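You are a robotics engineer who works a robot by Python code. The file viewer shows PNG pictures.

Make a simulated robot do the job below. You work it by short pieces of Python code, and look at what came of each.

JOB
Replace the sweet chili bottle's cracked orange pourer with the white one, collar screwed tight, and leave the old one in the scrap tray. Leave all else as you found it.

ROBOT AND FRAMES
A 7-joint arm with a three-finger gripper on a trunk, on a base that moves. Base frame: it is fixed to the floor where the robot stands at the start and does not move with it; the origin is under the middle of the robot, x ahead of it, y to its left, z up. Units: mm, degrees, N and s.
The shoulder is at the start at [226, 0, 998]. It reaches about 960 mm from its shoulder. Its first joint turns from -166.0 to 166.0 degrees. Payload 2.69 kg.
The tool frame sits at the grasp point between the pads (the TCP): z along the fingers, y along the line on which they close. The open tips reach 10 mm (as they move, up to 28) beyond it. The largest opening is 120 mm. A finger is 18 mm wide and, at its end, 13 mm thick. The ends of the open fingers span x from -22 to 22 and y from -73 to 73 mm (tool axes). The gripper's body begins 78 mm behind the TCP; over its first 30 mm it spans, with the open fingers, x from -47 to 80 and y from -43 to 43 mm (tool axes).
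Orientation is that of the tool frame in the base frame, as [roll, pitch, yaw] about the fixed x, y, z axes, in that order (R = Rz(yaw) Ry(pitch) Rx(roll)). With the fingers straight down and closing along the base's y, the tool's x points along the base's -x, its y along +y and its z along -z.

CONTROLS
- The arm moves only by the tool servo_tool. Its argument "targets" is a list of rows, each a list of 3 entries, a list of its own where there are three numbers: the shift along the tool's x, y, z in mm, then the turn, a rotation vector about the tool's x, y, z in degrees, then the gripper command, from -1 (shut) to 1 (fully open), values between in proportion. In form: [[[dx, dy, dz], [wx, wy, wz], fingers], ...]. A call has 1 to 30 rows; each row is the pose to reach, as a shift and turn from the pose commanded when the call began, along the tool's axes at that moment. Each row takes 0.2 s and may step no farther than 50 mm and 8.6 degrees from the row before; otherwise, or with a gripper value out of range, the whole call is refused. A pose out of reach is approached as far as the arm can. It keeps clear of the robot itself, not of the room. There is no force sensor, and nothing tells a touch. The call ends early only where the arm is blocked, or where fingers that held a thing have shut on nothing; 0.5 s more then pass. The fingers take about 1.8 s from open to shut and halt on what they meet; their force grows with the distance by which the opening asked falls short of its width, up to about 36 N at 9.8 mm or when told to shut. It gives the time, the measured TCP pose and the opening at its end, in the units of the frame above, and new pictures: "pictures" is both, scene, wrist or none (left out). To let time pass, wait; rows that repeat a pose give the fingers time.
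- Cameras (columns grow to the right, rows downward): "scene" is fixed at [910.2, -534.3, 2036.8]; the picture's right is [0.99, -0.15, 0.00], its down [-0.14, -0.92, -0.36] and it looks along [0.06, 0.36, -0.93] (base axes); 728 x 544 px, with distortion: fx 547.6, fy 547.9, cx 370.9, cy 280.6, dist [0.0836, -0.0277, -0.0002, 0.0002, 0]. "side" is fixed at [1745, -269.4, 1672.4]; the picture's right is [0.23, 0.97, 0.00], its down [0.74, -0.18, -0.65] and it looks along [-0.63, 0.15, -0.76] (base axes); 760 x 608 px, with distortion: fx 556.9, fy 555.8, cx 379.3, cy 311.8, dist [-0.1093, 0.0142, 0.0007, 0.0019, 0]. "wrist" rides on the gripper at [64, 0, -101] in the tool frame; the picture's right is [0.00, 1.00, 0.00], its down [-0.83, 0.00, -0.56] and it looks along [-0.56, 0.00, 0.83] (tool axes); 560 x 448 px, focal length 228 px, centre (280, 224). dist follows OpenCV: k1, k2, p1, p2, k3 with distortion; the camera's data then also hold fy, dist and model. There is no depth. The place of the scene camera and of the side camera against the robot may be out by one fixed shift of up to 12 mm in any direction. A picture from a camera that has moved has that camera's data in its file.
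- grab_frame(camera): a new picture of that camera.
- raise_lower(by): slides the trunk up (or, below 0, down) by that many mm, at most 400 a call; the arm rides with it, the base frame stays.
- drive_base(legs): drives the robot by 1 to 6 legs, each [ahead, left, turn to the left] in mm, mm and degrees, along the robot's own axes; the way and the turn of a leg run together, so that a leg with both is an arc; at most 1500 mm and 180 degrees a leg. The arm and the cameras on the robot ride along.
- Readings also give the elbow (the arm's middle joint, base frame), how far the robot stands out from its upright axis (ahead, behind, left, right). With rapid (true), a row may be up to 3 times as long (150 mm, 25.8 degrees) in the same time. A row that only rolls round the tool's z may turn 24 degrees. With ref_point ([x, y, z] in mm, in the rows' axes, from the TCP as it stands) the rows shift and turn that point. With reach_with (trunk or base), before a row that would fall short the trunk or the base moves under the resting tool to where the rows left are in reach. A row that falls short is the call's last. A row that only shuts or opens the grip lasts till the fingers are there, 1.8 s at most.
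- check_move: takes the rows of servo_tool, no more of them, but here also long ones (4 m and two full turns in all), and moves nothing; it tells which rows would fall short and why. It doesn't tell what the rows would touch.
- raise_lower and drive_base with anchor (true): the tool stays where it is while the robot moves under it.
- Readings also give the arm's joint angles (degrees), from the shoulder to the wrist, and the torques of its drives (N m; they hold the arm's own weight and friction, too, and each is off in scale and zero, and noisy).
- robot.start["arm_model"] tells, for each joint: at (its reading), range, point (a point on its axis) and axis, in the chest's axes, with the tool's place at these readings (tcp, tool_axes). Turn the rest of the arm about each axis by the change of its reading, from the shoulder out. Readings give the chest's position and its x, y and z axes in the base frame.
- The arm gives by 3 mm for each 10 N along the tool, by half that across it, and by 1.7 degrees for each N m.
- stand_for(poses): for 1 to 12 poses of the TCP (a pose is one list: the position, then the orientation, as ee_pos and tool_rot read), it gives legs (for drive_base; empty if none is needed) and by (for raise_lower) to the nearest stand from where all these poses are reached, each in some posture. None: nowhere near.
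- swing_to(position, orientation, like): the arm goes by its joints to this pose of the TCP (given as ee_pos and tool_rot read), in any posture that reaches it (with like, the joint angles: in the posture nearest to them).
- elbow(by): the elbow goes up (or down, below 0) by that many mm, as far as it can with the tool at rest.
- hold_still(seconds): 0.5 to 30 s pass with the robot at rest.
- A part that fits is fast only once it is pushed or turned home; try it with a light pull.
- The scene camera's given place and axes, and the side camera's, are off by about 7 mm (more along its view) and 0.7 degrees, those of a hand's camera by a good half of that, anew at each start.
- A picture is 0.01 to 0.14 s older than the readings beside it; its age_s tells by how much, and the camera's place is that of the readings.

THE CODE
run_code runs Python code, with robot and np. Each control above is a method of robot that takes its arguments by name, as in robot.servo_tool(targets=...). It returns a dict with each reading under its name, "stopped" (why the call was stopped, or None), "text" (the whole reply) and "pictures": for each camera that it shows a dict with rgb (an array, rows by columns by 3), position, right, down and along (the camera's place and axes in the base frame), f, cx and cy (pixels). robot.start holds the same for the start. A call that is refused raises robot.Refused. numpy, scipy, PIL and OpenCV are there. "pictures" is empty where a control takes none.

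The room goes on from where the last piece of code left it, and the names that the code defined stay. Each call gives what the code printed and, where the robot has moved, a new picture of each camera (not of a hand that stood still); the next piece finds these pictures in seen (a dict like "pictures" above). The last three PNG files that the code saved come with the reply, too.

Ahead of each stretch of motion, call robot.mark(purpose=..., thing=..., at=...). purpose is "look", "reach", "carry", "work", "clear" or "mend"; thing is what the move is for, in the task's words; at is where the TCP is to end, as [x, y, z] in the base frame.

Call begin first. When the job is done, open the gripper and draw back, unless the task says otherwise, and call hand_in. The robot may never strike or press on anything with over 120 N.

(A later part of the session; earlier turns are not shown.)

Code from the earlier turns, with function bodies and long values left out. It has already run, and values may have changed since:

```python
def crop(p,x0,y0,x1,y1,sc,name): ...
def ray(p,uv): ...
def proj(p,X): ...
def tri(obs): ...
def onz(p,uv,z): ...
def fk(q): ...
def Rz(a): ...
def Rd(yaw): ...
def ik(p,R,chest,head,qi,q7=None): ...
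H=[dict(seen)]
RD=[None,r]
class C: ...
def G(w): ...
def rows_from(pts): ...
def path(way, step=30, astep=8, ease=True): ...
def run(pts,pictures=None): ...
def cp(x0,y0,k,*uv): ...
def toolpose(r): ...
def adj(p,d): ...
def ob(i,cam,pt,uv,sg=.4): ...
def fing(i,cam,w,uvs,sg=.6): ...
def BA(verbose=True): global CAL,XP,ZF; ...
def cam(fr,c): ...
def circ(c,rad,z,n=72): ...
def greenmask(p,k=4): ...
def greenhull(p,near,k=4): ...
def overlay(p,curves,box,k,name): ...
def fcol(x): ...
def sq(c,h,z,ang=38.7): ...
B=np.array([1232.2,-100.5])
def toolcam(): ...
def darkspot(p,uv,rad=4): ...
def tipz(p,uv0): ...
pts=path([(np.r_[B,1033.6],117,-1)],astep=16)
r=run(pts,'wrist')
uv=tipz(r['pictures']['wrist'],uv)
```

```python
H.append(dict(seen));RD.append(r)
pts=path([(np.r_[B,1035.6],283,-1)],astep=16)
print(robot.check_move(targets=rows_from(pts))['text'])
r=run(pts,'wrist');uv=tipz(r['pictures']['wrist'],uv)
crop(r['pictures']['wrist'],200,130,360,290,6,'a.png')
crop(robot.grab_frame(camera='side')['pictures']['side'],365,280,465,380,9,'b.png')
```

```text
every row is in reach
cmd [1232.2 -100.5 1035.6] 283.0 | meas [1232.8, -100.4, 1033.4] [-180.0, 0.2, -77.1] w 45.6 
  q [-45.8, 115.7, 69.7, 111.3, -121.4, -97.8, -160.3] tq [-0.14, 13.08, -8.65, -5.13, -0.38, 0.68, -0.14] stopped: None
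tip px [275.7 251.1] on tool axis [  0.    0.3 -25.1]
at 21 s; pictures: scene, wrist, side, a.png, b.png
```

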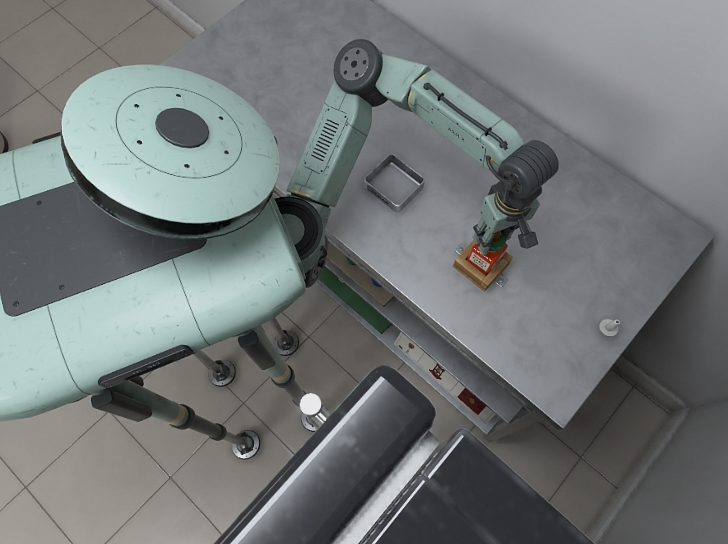

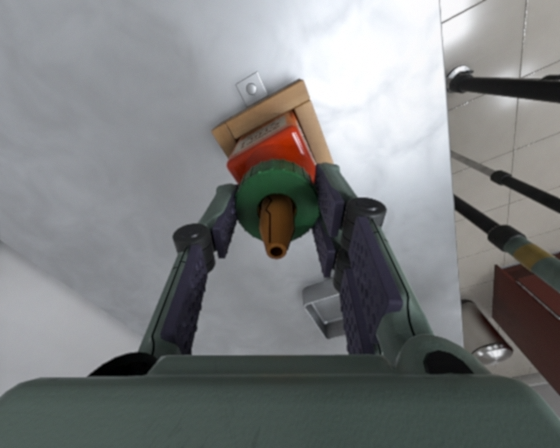

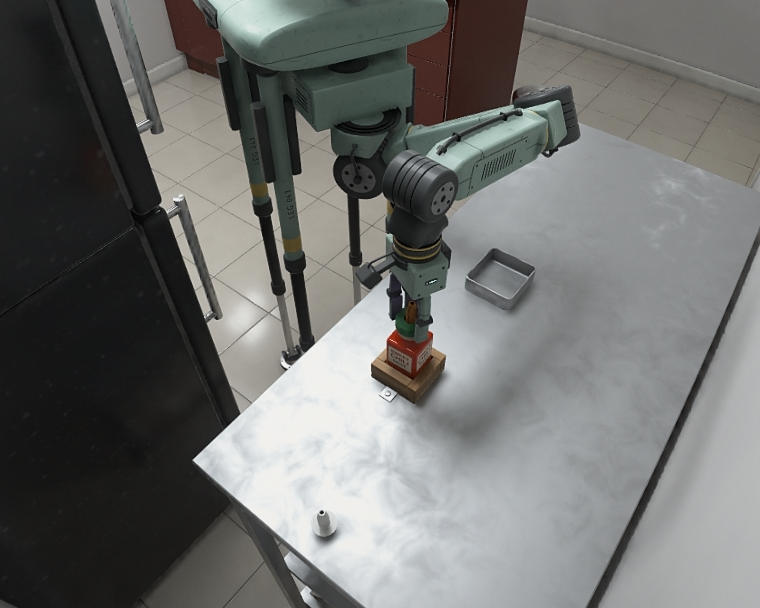

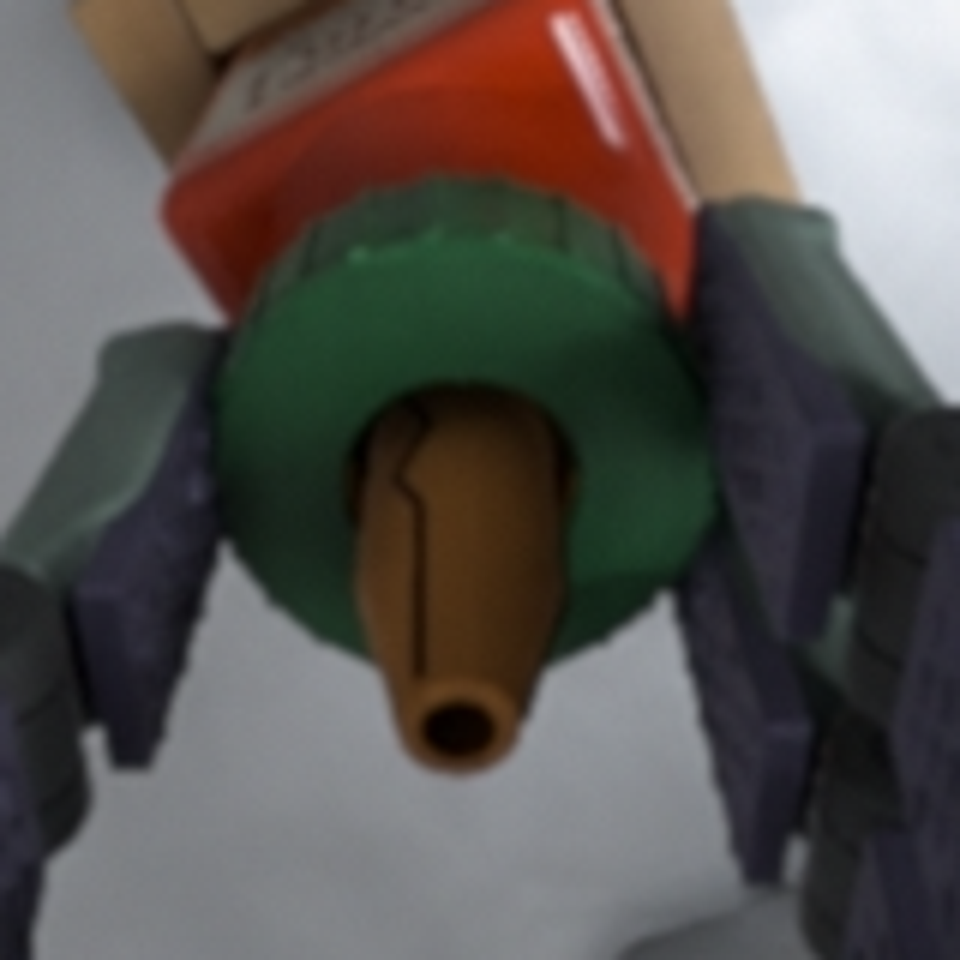

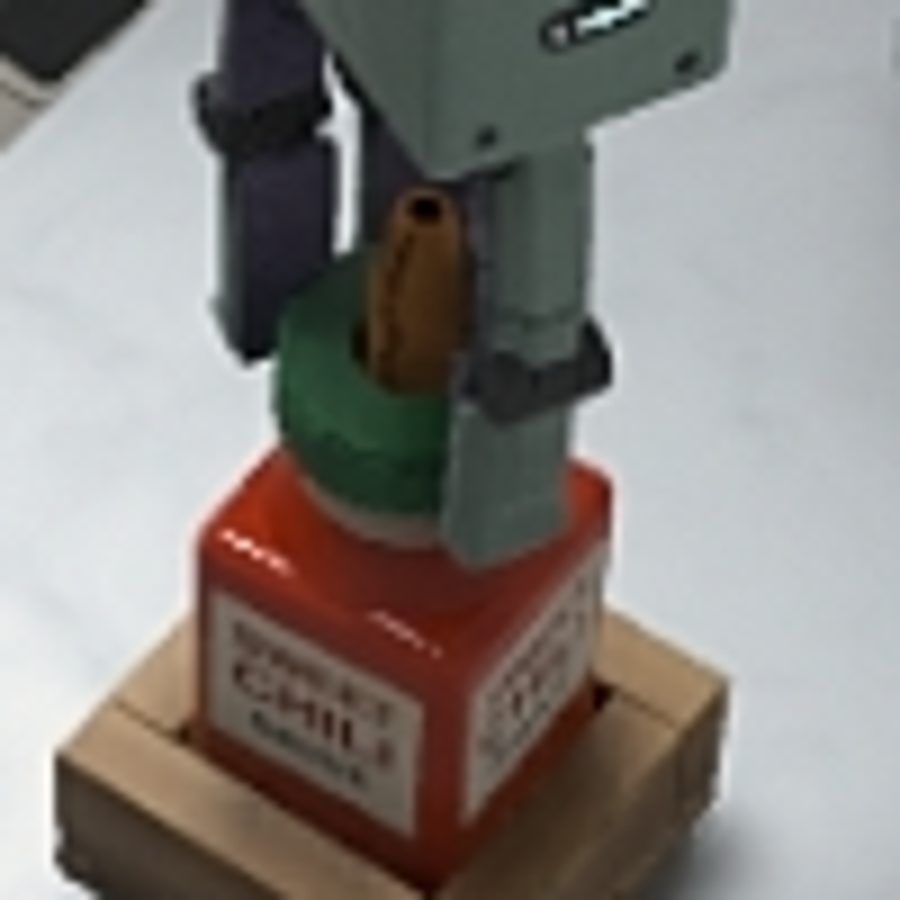

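```python
H.append(dict(seen));RD.append(r)
robot.mark(purpose='work',thing='collar (light pull)',at=[*map(float,B),1038.6])
r=run([(np.r_[B,1037.1],283,-1),(np.r_[B,1038.6],283,-1)],'wrist');uv=tipz(r['pictures']['wrist'],uv)
p=robot.grab_frame(camera='side')['pictures']['side'];print(darkspot(p,(412,302.5),2),darkspot(H[-1]['side'],(412,302.5),2))
crop(p,365,280,465,380,9,'b.png')
```

```text
cmd [1232.2 -100.5 1038.6] 283 | meas [1233.5, -100.3, 1036.3] [-180.0, 0.1, -77.1] w 45.6 
  q [-45.8, 115.8, 69.4, 111.0, -121.6, -98.0, -160.1] tq [-0.21, 13.33, -9.2, -5.2, -0.22, 0.34, -0.05] stopped: None
tip px [275.5 251. ] on tool axis [  0.    0.3 -25. ]
[412.  301.7] [411.8 302.7]
at 22 s; pictures: scene, wrist, side, b.png
```

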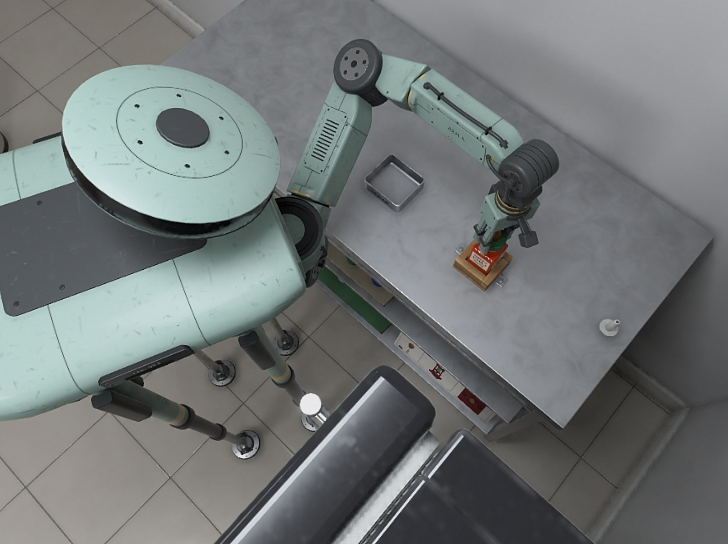

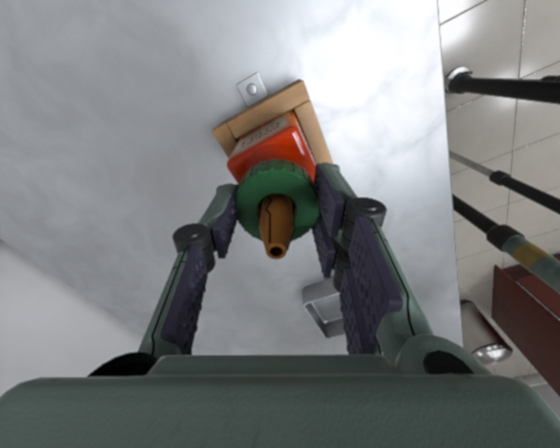

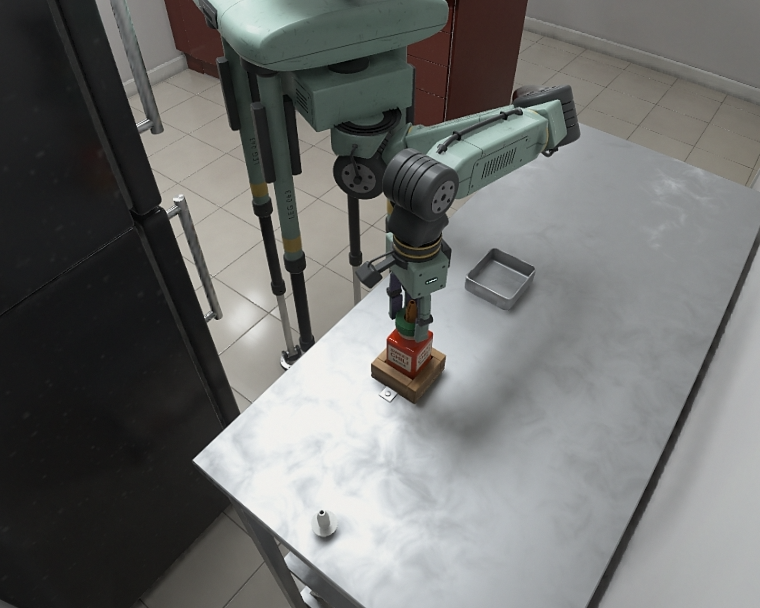

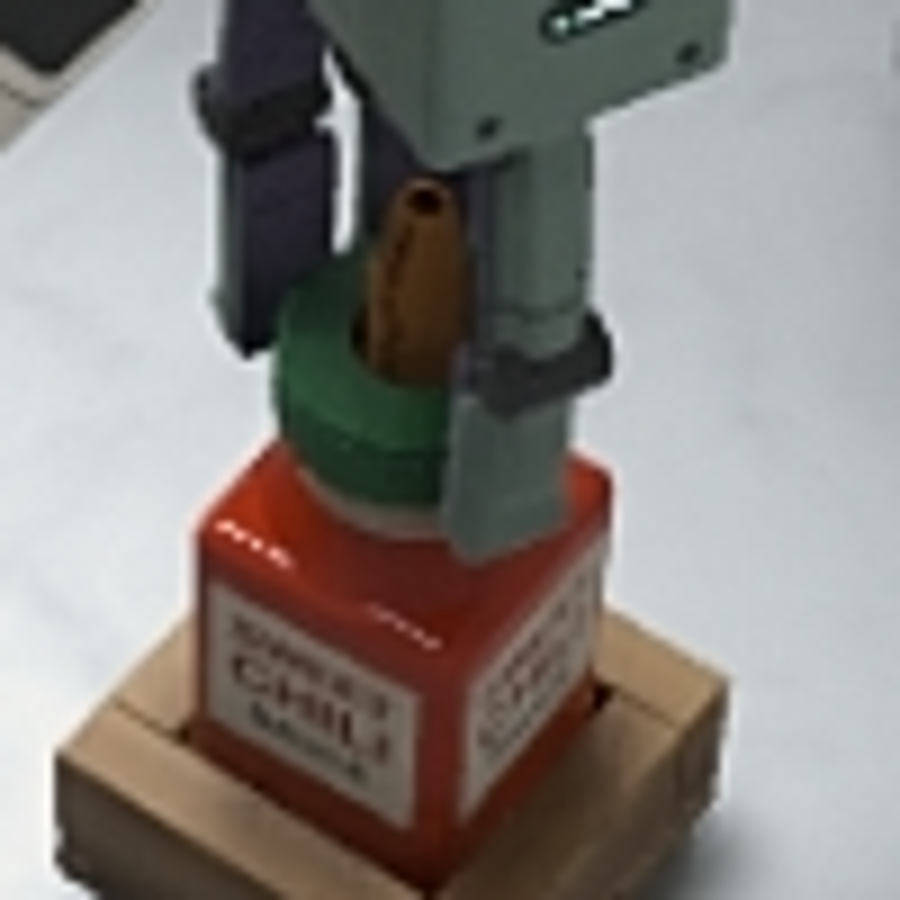

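```python
robot.mark(purpose='work',thing='collar (unscrew)',at=[*map(float,B),1036.2])
z=1034.6
r=run([(np.r_[B,1036.2],283,-1),(np.r_[B,z],283,-1),(np.r_[B,z],283,G(62))])
pts=path([(np.r_[B,z],-41,G(62))],astep=22)+[(np.r_[B,z],-41,-1)]
r=run(pts,'wrist');uv=tipz(r['pictures']['wrist'],uv)
assert 44<r['grip_width']<47 and not r['stopped']
r=run(path([(np.r_[B,z+2.2],121,-1)],astep=16),'wrist');uv=tipz(r['pictures']['wrist'],uv)
```

```text
cmd [1232.2 -100.5 1034.6] 283 | meas [1232.7, -99.9, 1034.0] [-180.0, 0.1, -77.1] w 62.3 
  q [-45.8, 115.6, 69.7, 111.3, -121.4, -97.8, -160.2] tq [-0.61, 12.29, -7.47, -4.76, -0.06, 0.29, -0.09] stopped: None
cmd [1232.2 -100.5 1034.6] -41 | meas [1232.0, -100.6, 1034.0] [179.9, 0.0, -41.0] w 45.3 
  q [-40.5, 103.9, 62.8, 111.4, -114.3, -108.9, 157.5] tq [-1.02, 13.63, -8.36, -3.19, 0.17, 0.23, -0.08] stopped: None
tip px [274.4 250.8] on tool axis [  0.   -0.2 -24.9]
cmd [1232.2 -100.5 1036.8] 121.0 | meas [1232.0, -100.9, 1035.8] [-179.9, 0.1, 120.9] w 45.3 
  q [-44.7, 113.2, 68.1, 111.1, -120.0, -100.2, 0.4] tq [-1.18, 13.12, -8.55, -5.0, -0.02, -0.39, -0.08] stopped: None
tip px [275.8 248.6] on tool axis [  0.    0.4 -23.4]
at 31 s; pictures: scene, wrist, side
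```

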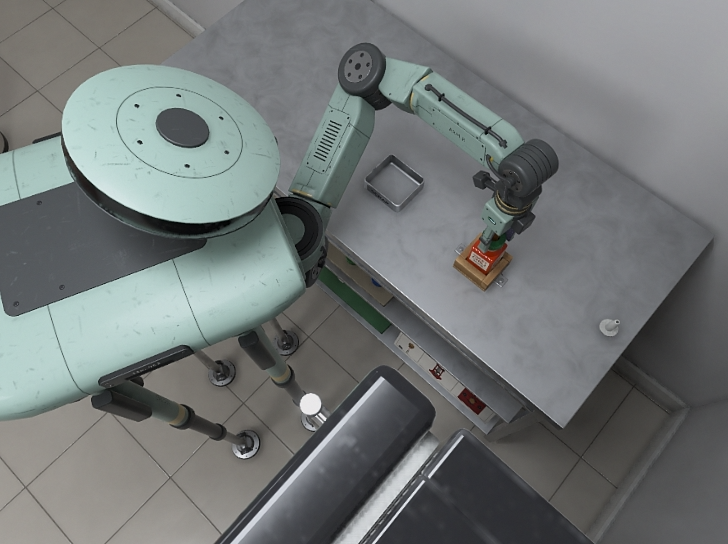

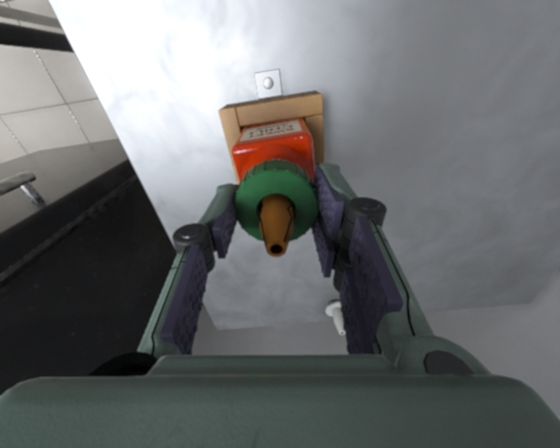

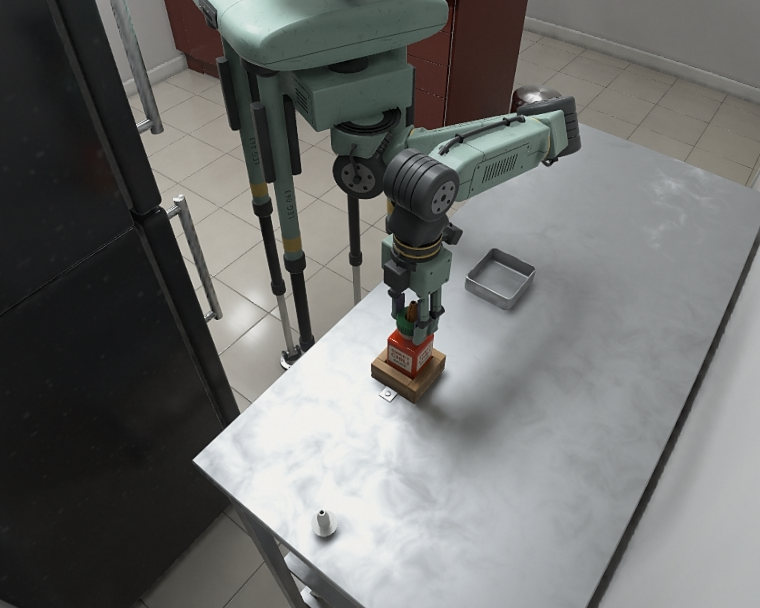

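```python
H.append(dict(seen));RD.append(r)
crop(seen['wrist'],310,285,365,345,14,'c.png')
r=run(path([(np.r_[B,1039.4],281,-1)],astep=16),'wrist');uv=tipz(r['pictures']['wrist'],uv)
p=robot.grab_frame(camera='side')['pictures']['side'];print(darkspot(p,(412,302.5),2))
crop(p,365,280,465,380,9,'b.png')
```

```text
cmd [1232.2 -100.5 1039.4] 281.0 | meas [1233.6, -99.9, 1037.0] [179.9, -0.1, -78.9] w 45.3 
  q [-45.8, 115.8, 69.3, 110.7, -121.8, -98.3, -158.2] tq [-1.28, 12.95, -9.83, -6.11, 0.04, 0.35, -0.07] stopped: None
tip px [274.1 247.2] on tool axis [  0.   -0.4 -22.5]
[412.1 302.7]
at 34 s; pictures: scene, wrist, side, c.png, b.png
```

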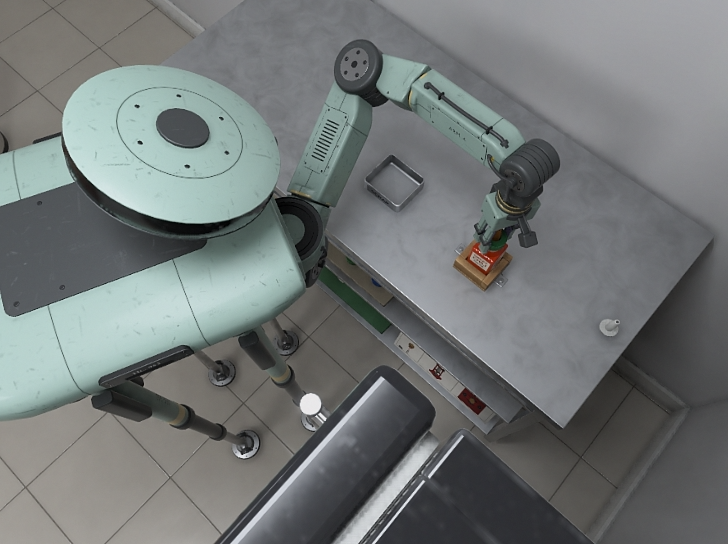

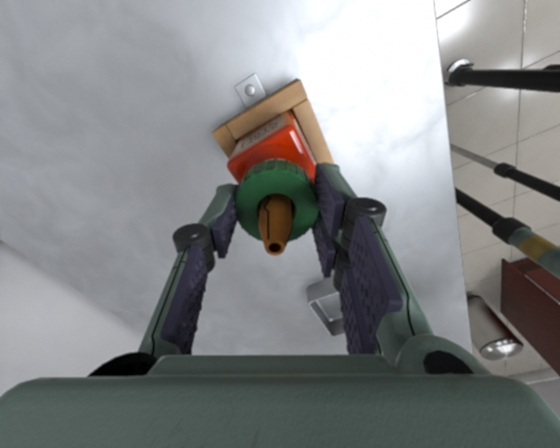

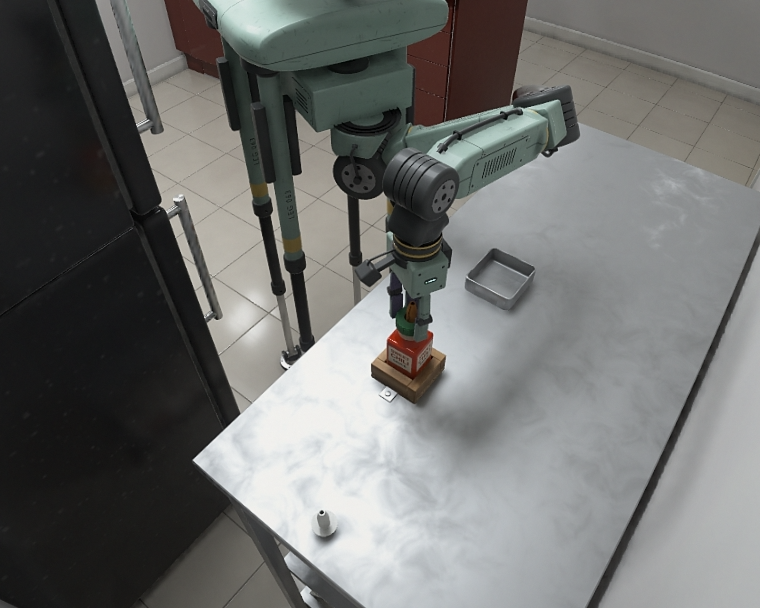

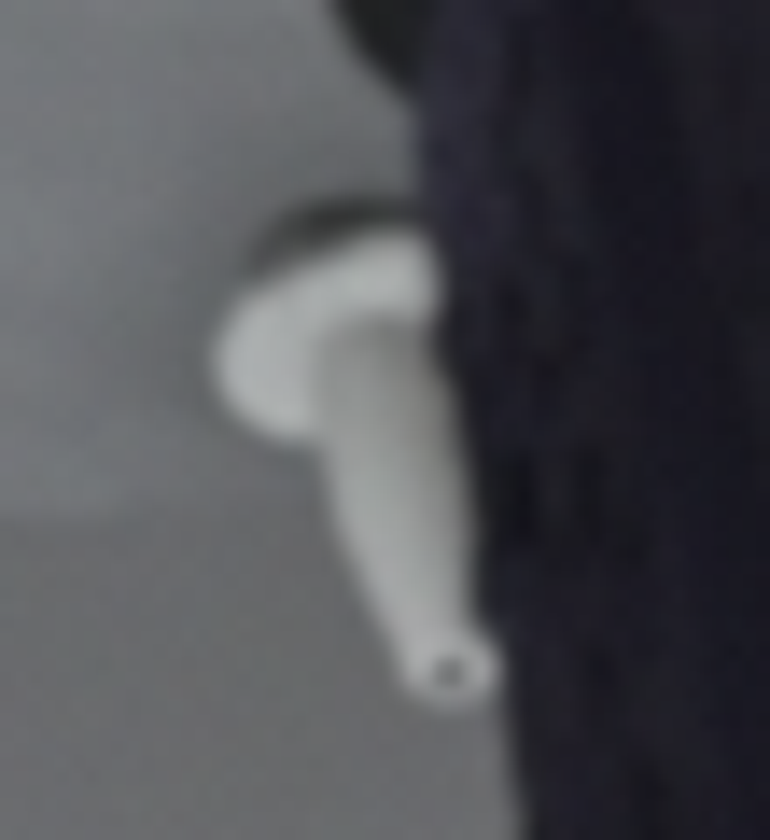

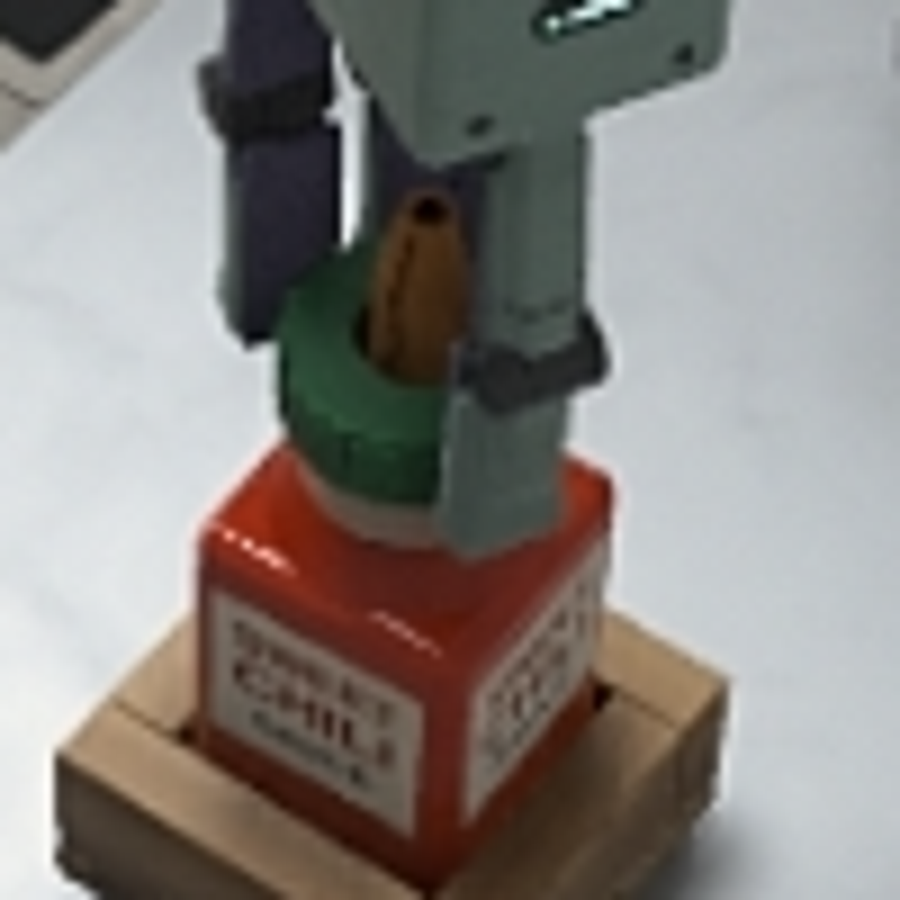

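```python
H.append(dict(seen));RD.append(r)
robot.mark(purpose='work',thing='collar (unscrew)',at=[*map(float,B),1041])
z=1037.3
r=run([(np.r_[B,z],281,-1),(np.r_[B,z],281,G(62))])
pts=path([(np.r_[B,z],-43,G(62))],astep=22)+[(np.r_[B,z],-43,-1)]
r=run(pts,'wrist');uv=tipz(r['pictures']['wrist'],uv)
assert 44<r['grip_width']<47 and not r['stopped']
r=run(path([(np.r_[B,z+3.5],125,-1)],astep=16),'wrist');uv=tipz(r['pictures']['wrist'],uv)
```

```text
cmd [1232.2 -100.5 1037.3] 281 | meas [1233.4, -99.8, 1036.9] [179.9, -0.1, -78.9] w 61.4 
  q [-45.8, 115.7, 69.3, 110.7, -121.8, -98.2, -158.1] tq [-0.45, 12.76, -7.35, -4.71, -0.02, 0.27, -0.03] stopped: None
cmd [1232.2 -100.5 1037.3] -43 | meas [1232.8, -100.1, 1036.3] [179.6, 0.0, -43.3] w 46.2 
  q [-40.4, 104.0, 62.4, 110.9, -114.6, -109.4, 159.9] tq [-0.67, 14.27, -7.85, -3.28, 0.18, 0.21, -0.05] stopped: None
tip px [274.9 247.6] on tool axis [  0.   -0.  -22.8]
cmd [1232.2 -100.5 1040.8] 125.0 | meas [1232.8, -101.0, 1037.4] [-179.8, 0.2, 125.2] w 46.2 
  q [-45.3, 114.3, 68.4, 110.8, -120.8, -99.4, -3.1] tq [-1.07, 13.63, -9.14, -5.54, 0.02, 0.31, -0.07] stopped: None
tip px [276.7 244.7] on tool axis [  0.    0.7 -20.7]
at 42 s; pictures: scene, wrist, side
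```

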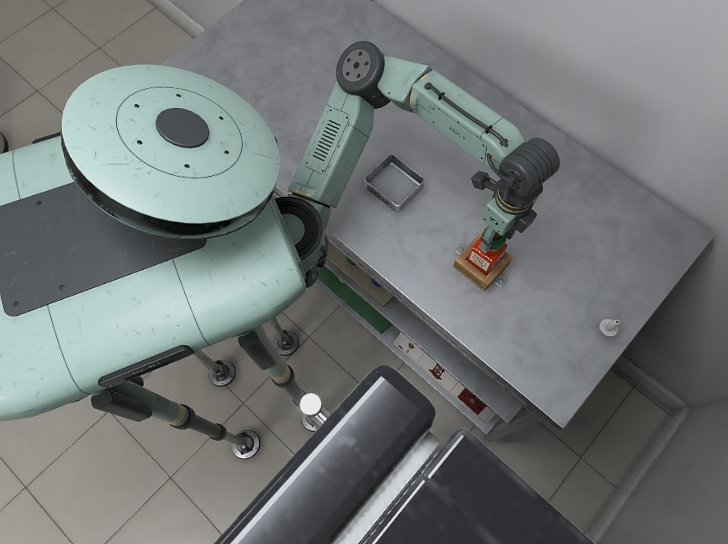

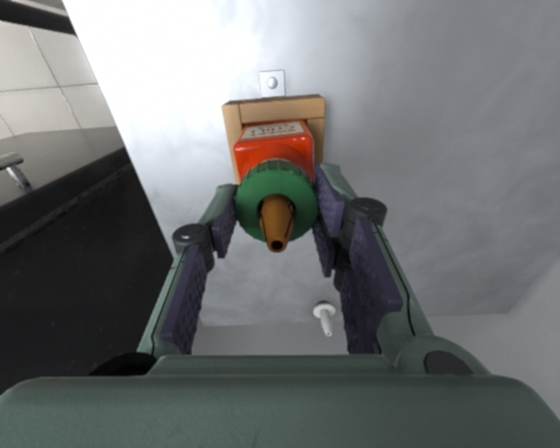

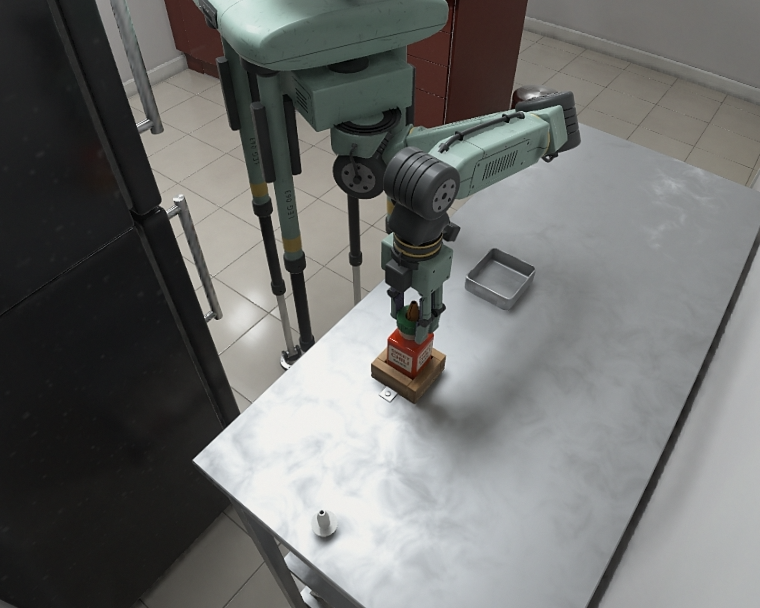

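```python
H.append(dict(seen));RD.append(r);iw=len(H)-1
crop(seen['wrist'],300,290,350,345,16,'c.png')
r=run(path([(np.r_[B,1042.4],283,-1)],astep=16),'wrist');uv=tipz(r['pictures']['wrist'],uv)
p=robot.grab_frame(camera='side')['pictures']['side'];print(darkspot(p,(412,302.5),2))
crop(p,365,280,465,380,9,'b.png')
```

```text
cmd [1232.2 -100.5 1042.4] 283.0 | meas [1233.5, -100.3, 1039.7] [179.6, -0.1, -76.8] w 46.2 
  q [-46.1, 117.0, 69.9, 110.3, -122.9, -97.5, -159.5] tq [-1.12, 13.74, -9.41, -5.99, -0.07, 0.19, -0.06] stopped: None
tip px [275.1 243.8] on tool axis [  0.   -0.  -20.1]
[412.4 302.6]
at 45 s; pictures: scene, wrist, side, c.png, b.png
```

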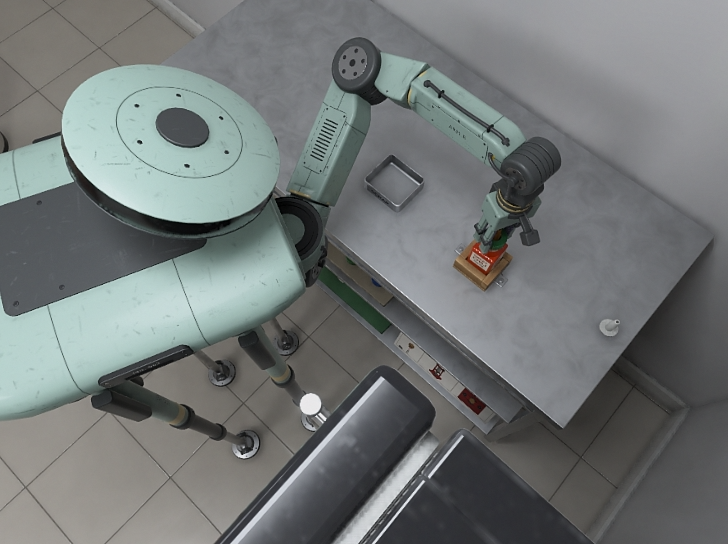

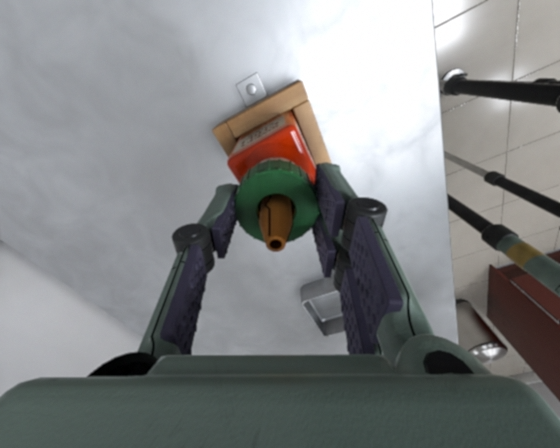

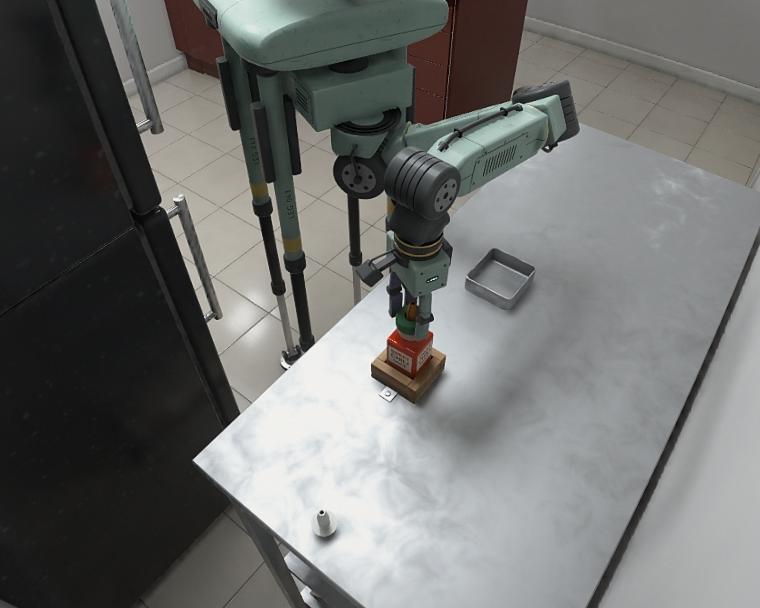

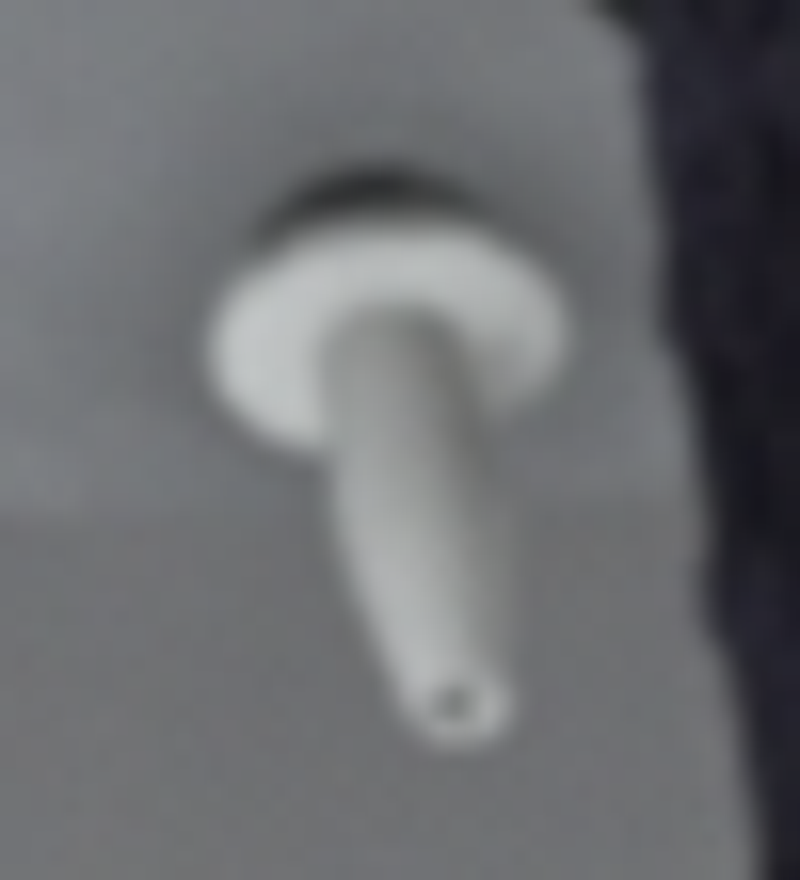

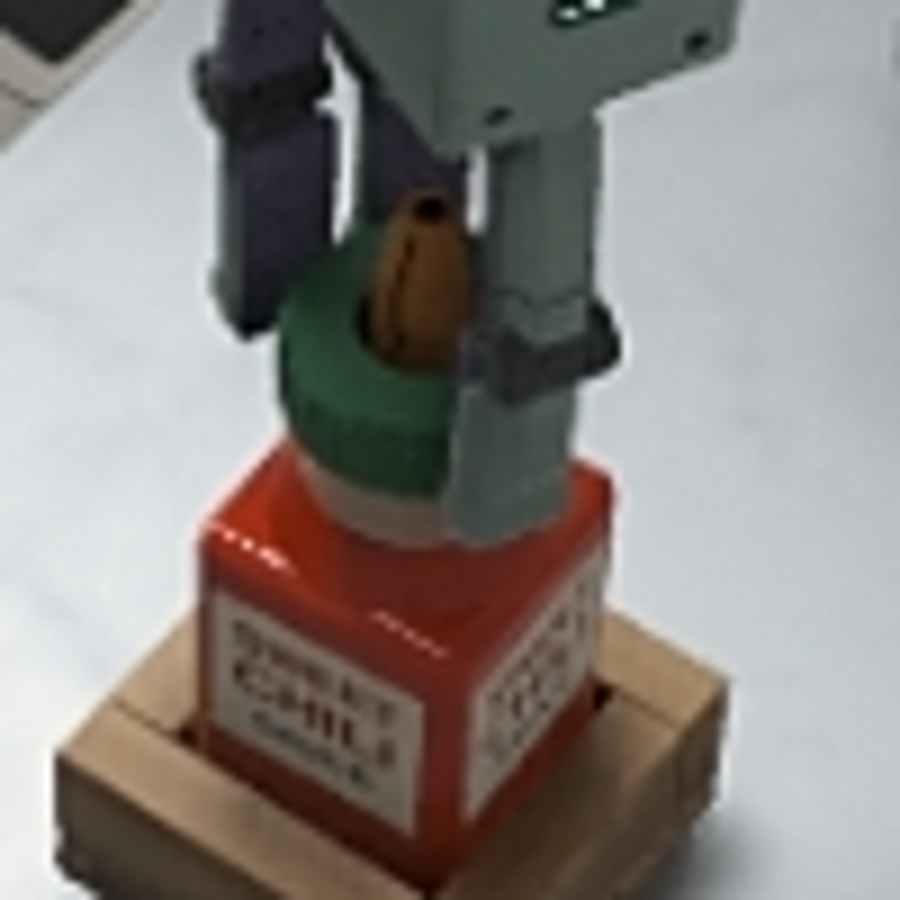

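```python
H.append(dict(seen));RD.append(r)
robot.mark(purpose='work',thing='collar (unscrew)',at=[*map(float,B),1043.5])
z=1040.0
r=run([(np.r_[B,z],283,-1),(np.r_[B,z],283,G(62))])
pts=path([(np.r_[B,z],-43,G(62))],astep=22)+[(np.r_[B,z],-43,-1)]
r=run(pts,'wrist');uv=tipz(r['pictures']['wrist'],uv)
assert 44<r['grip_width']<47 and not r['stopped']
r=run(path([(np.r_[B,z+3.6],140,-1)],astep=16),'wrist');uv=tipz(r['pictures']['wrist'],uv)
```

```text
cmd [1232.2 -100.5 1040. ] 283 | meas [1233.1, -100.2, 1039.5] [179.7, -0.2, -76.8] w 61.9 
  q [-46.2, 116.9, 69.9, 110.4, -122.8, -97.4, -159.5] tq [-0.41, 12.17, -7.87, -4.94, -0.04, 0.23, -0.08] stopped: None
cmd [1232.2 -100.5 1040. ] -43 | meas [1232.2, -100.9, 1039.0] [179.9, -0.1, -43.2] w 46.4 
  q [-40.5, 104.6, 62.4, 110.7, -114.8, -109.2, 160.0] tq [-0.58, 13.19, -7.72, -3.81, -0.02, 0.23, -0.03] stopped: None
tip px [274.6 243.5] on tool axis [  0.   -0.2 -19.9]
cmd [1232.2 -100.5 1043.6] 140.0 | meas [1232.5, -99.9, 1042.7] [-179.7, 0.2, 140.0] w 46.4 
  q [-45.3, 114.5, 67.9, 110.5, -121.2, -100.0, -18.0] tq [-0.4, 12.9, -7.42, -5.05, 0.04, 0.13, -0.1] stopped: None
tip px [275.5 240.8] on tool axis [  0.    0.2 -18. ]
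at 54 s; pictures: scene, wrist, side
```

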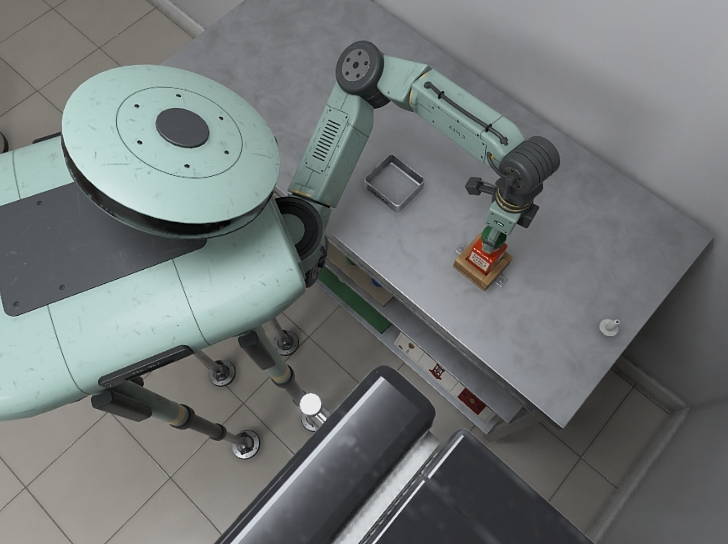

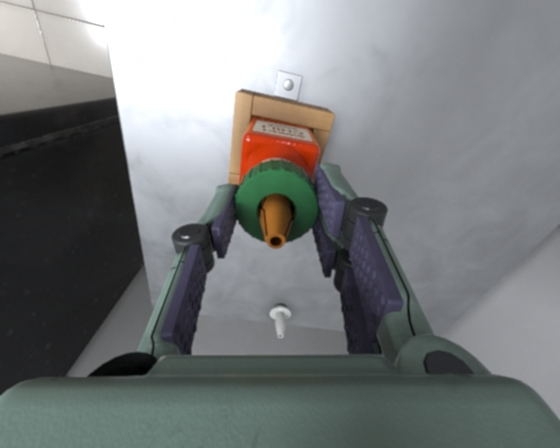

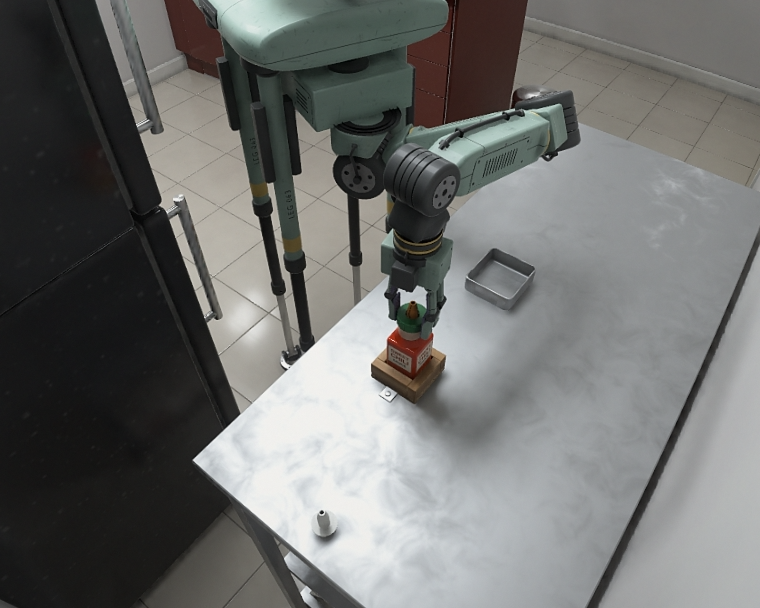

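```python
H.append(dict(seen));RD.append(r);iw2=len(H)-1
crop(seen['wrist'],255,295,305,345,16,'c.png')
robot.mark(purpose='carry',thing='collar',at=[*map(float,B),1050])
r=run([(np.r_[B,1046],140,-1),(np.r_[B,1050],140,-1)],'wrist');uv=tipz(r['pictures']['wrist'],uv-[0,5])
p=robot.grab_frame(camera='side')['pictures']['side'];print(darkspot(p,(412,302.5),2))
crop(p,365,280,465,380,9,'b.png');crop(r['pictures']['wrist'],200,130,360,290,6,'a.png')
```

```text
cmd [1232.2 -100.5 1050. ] 140 | meas [1233.1, -99.8, 1049.3] [-179.7, 0.1, 140.0] w 46.4 
  q [-45.1, 114.8, 67.3, 109.7, -121.6, -100.7, -17.7] tq [-0.86, 12.68, -8.14, -4.83, -0.04, 0.11, -0.03] stopped: None
tip px [275.  232.1] on tool axis [  0.   -0.2 -11.2]
[412.5 302.3]
at 55 s; pictures: scene, wrist, side, c.png, b.png, a.png
```

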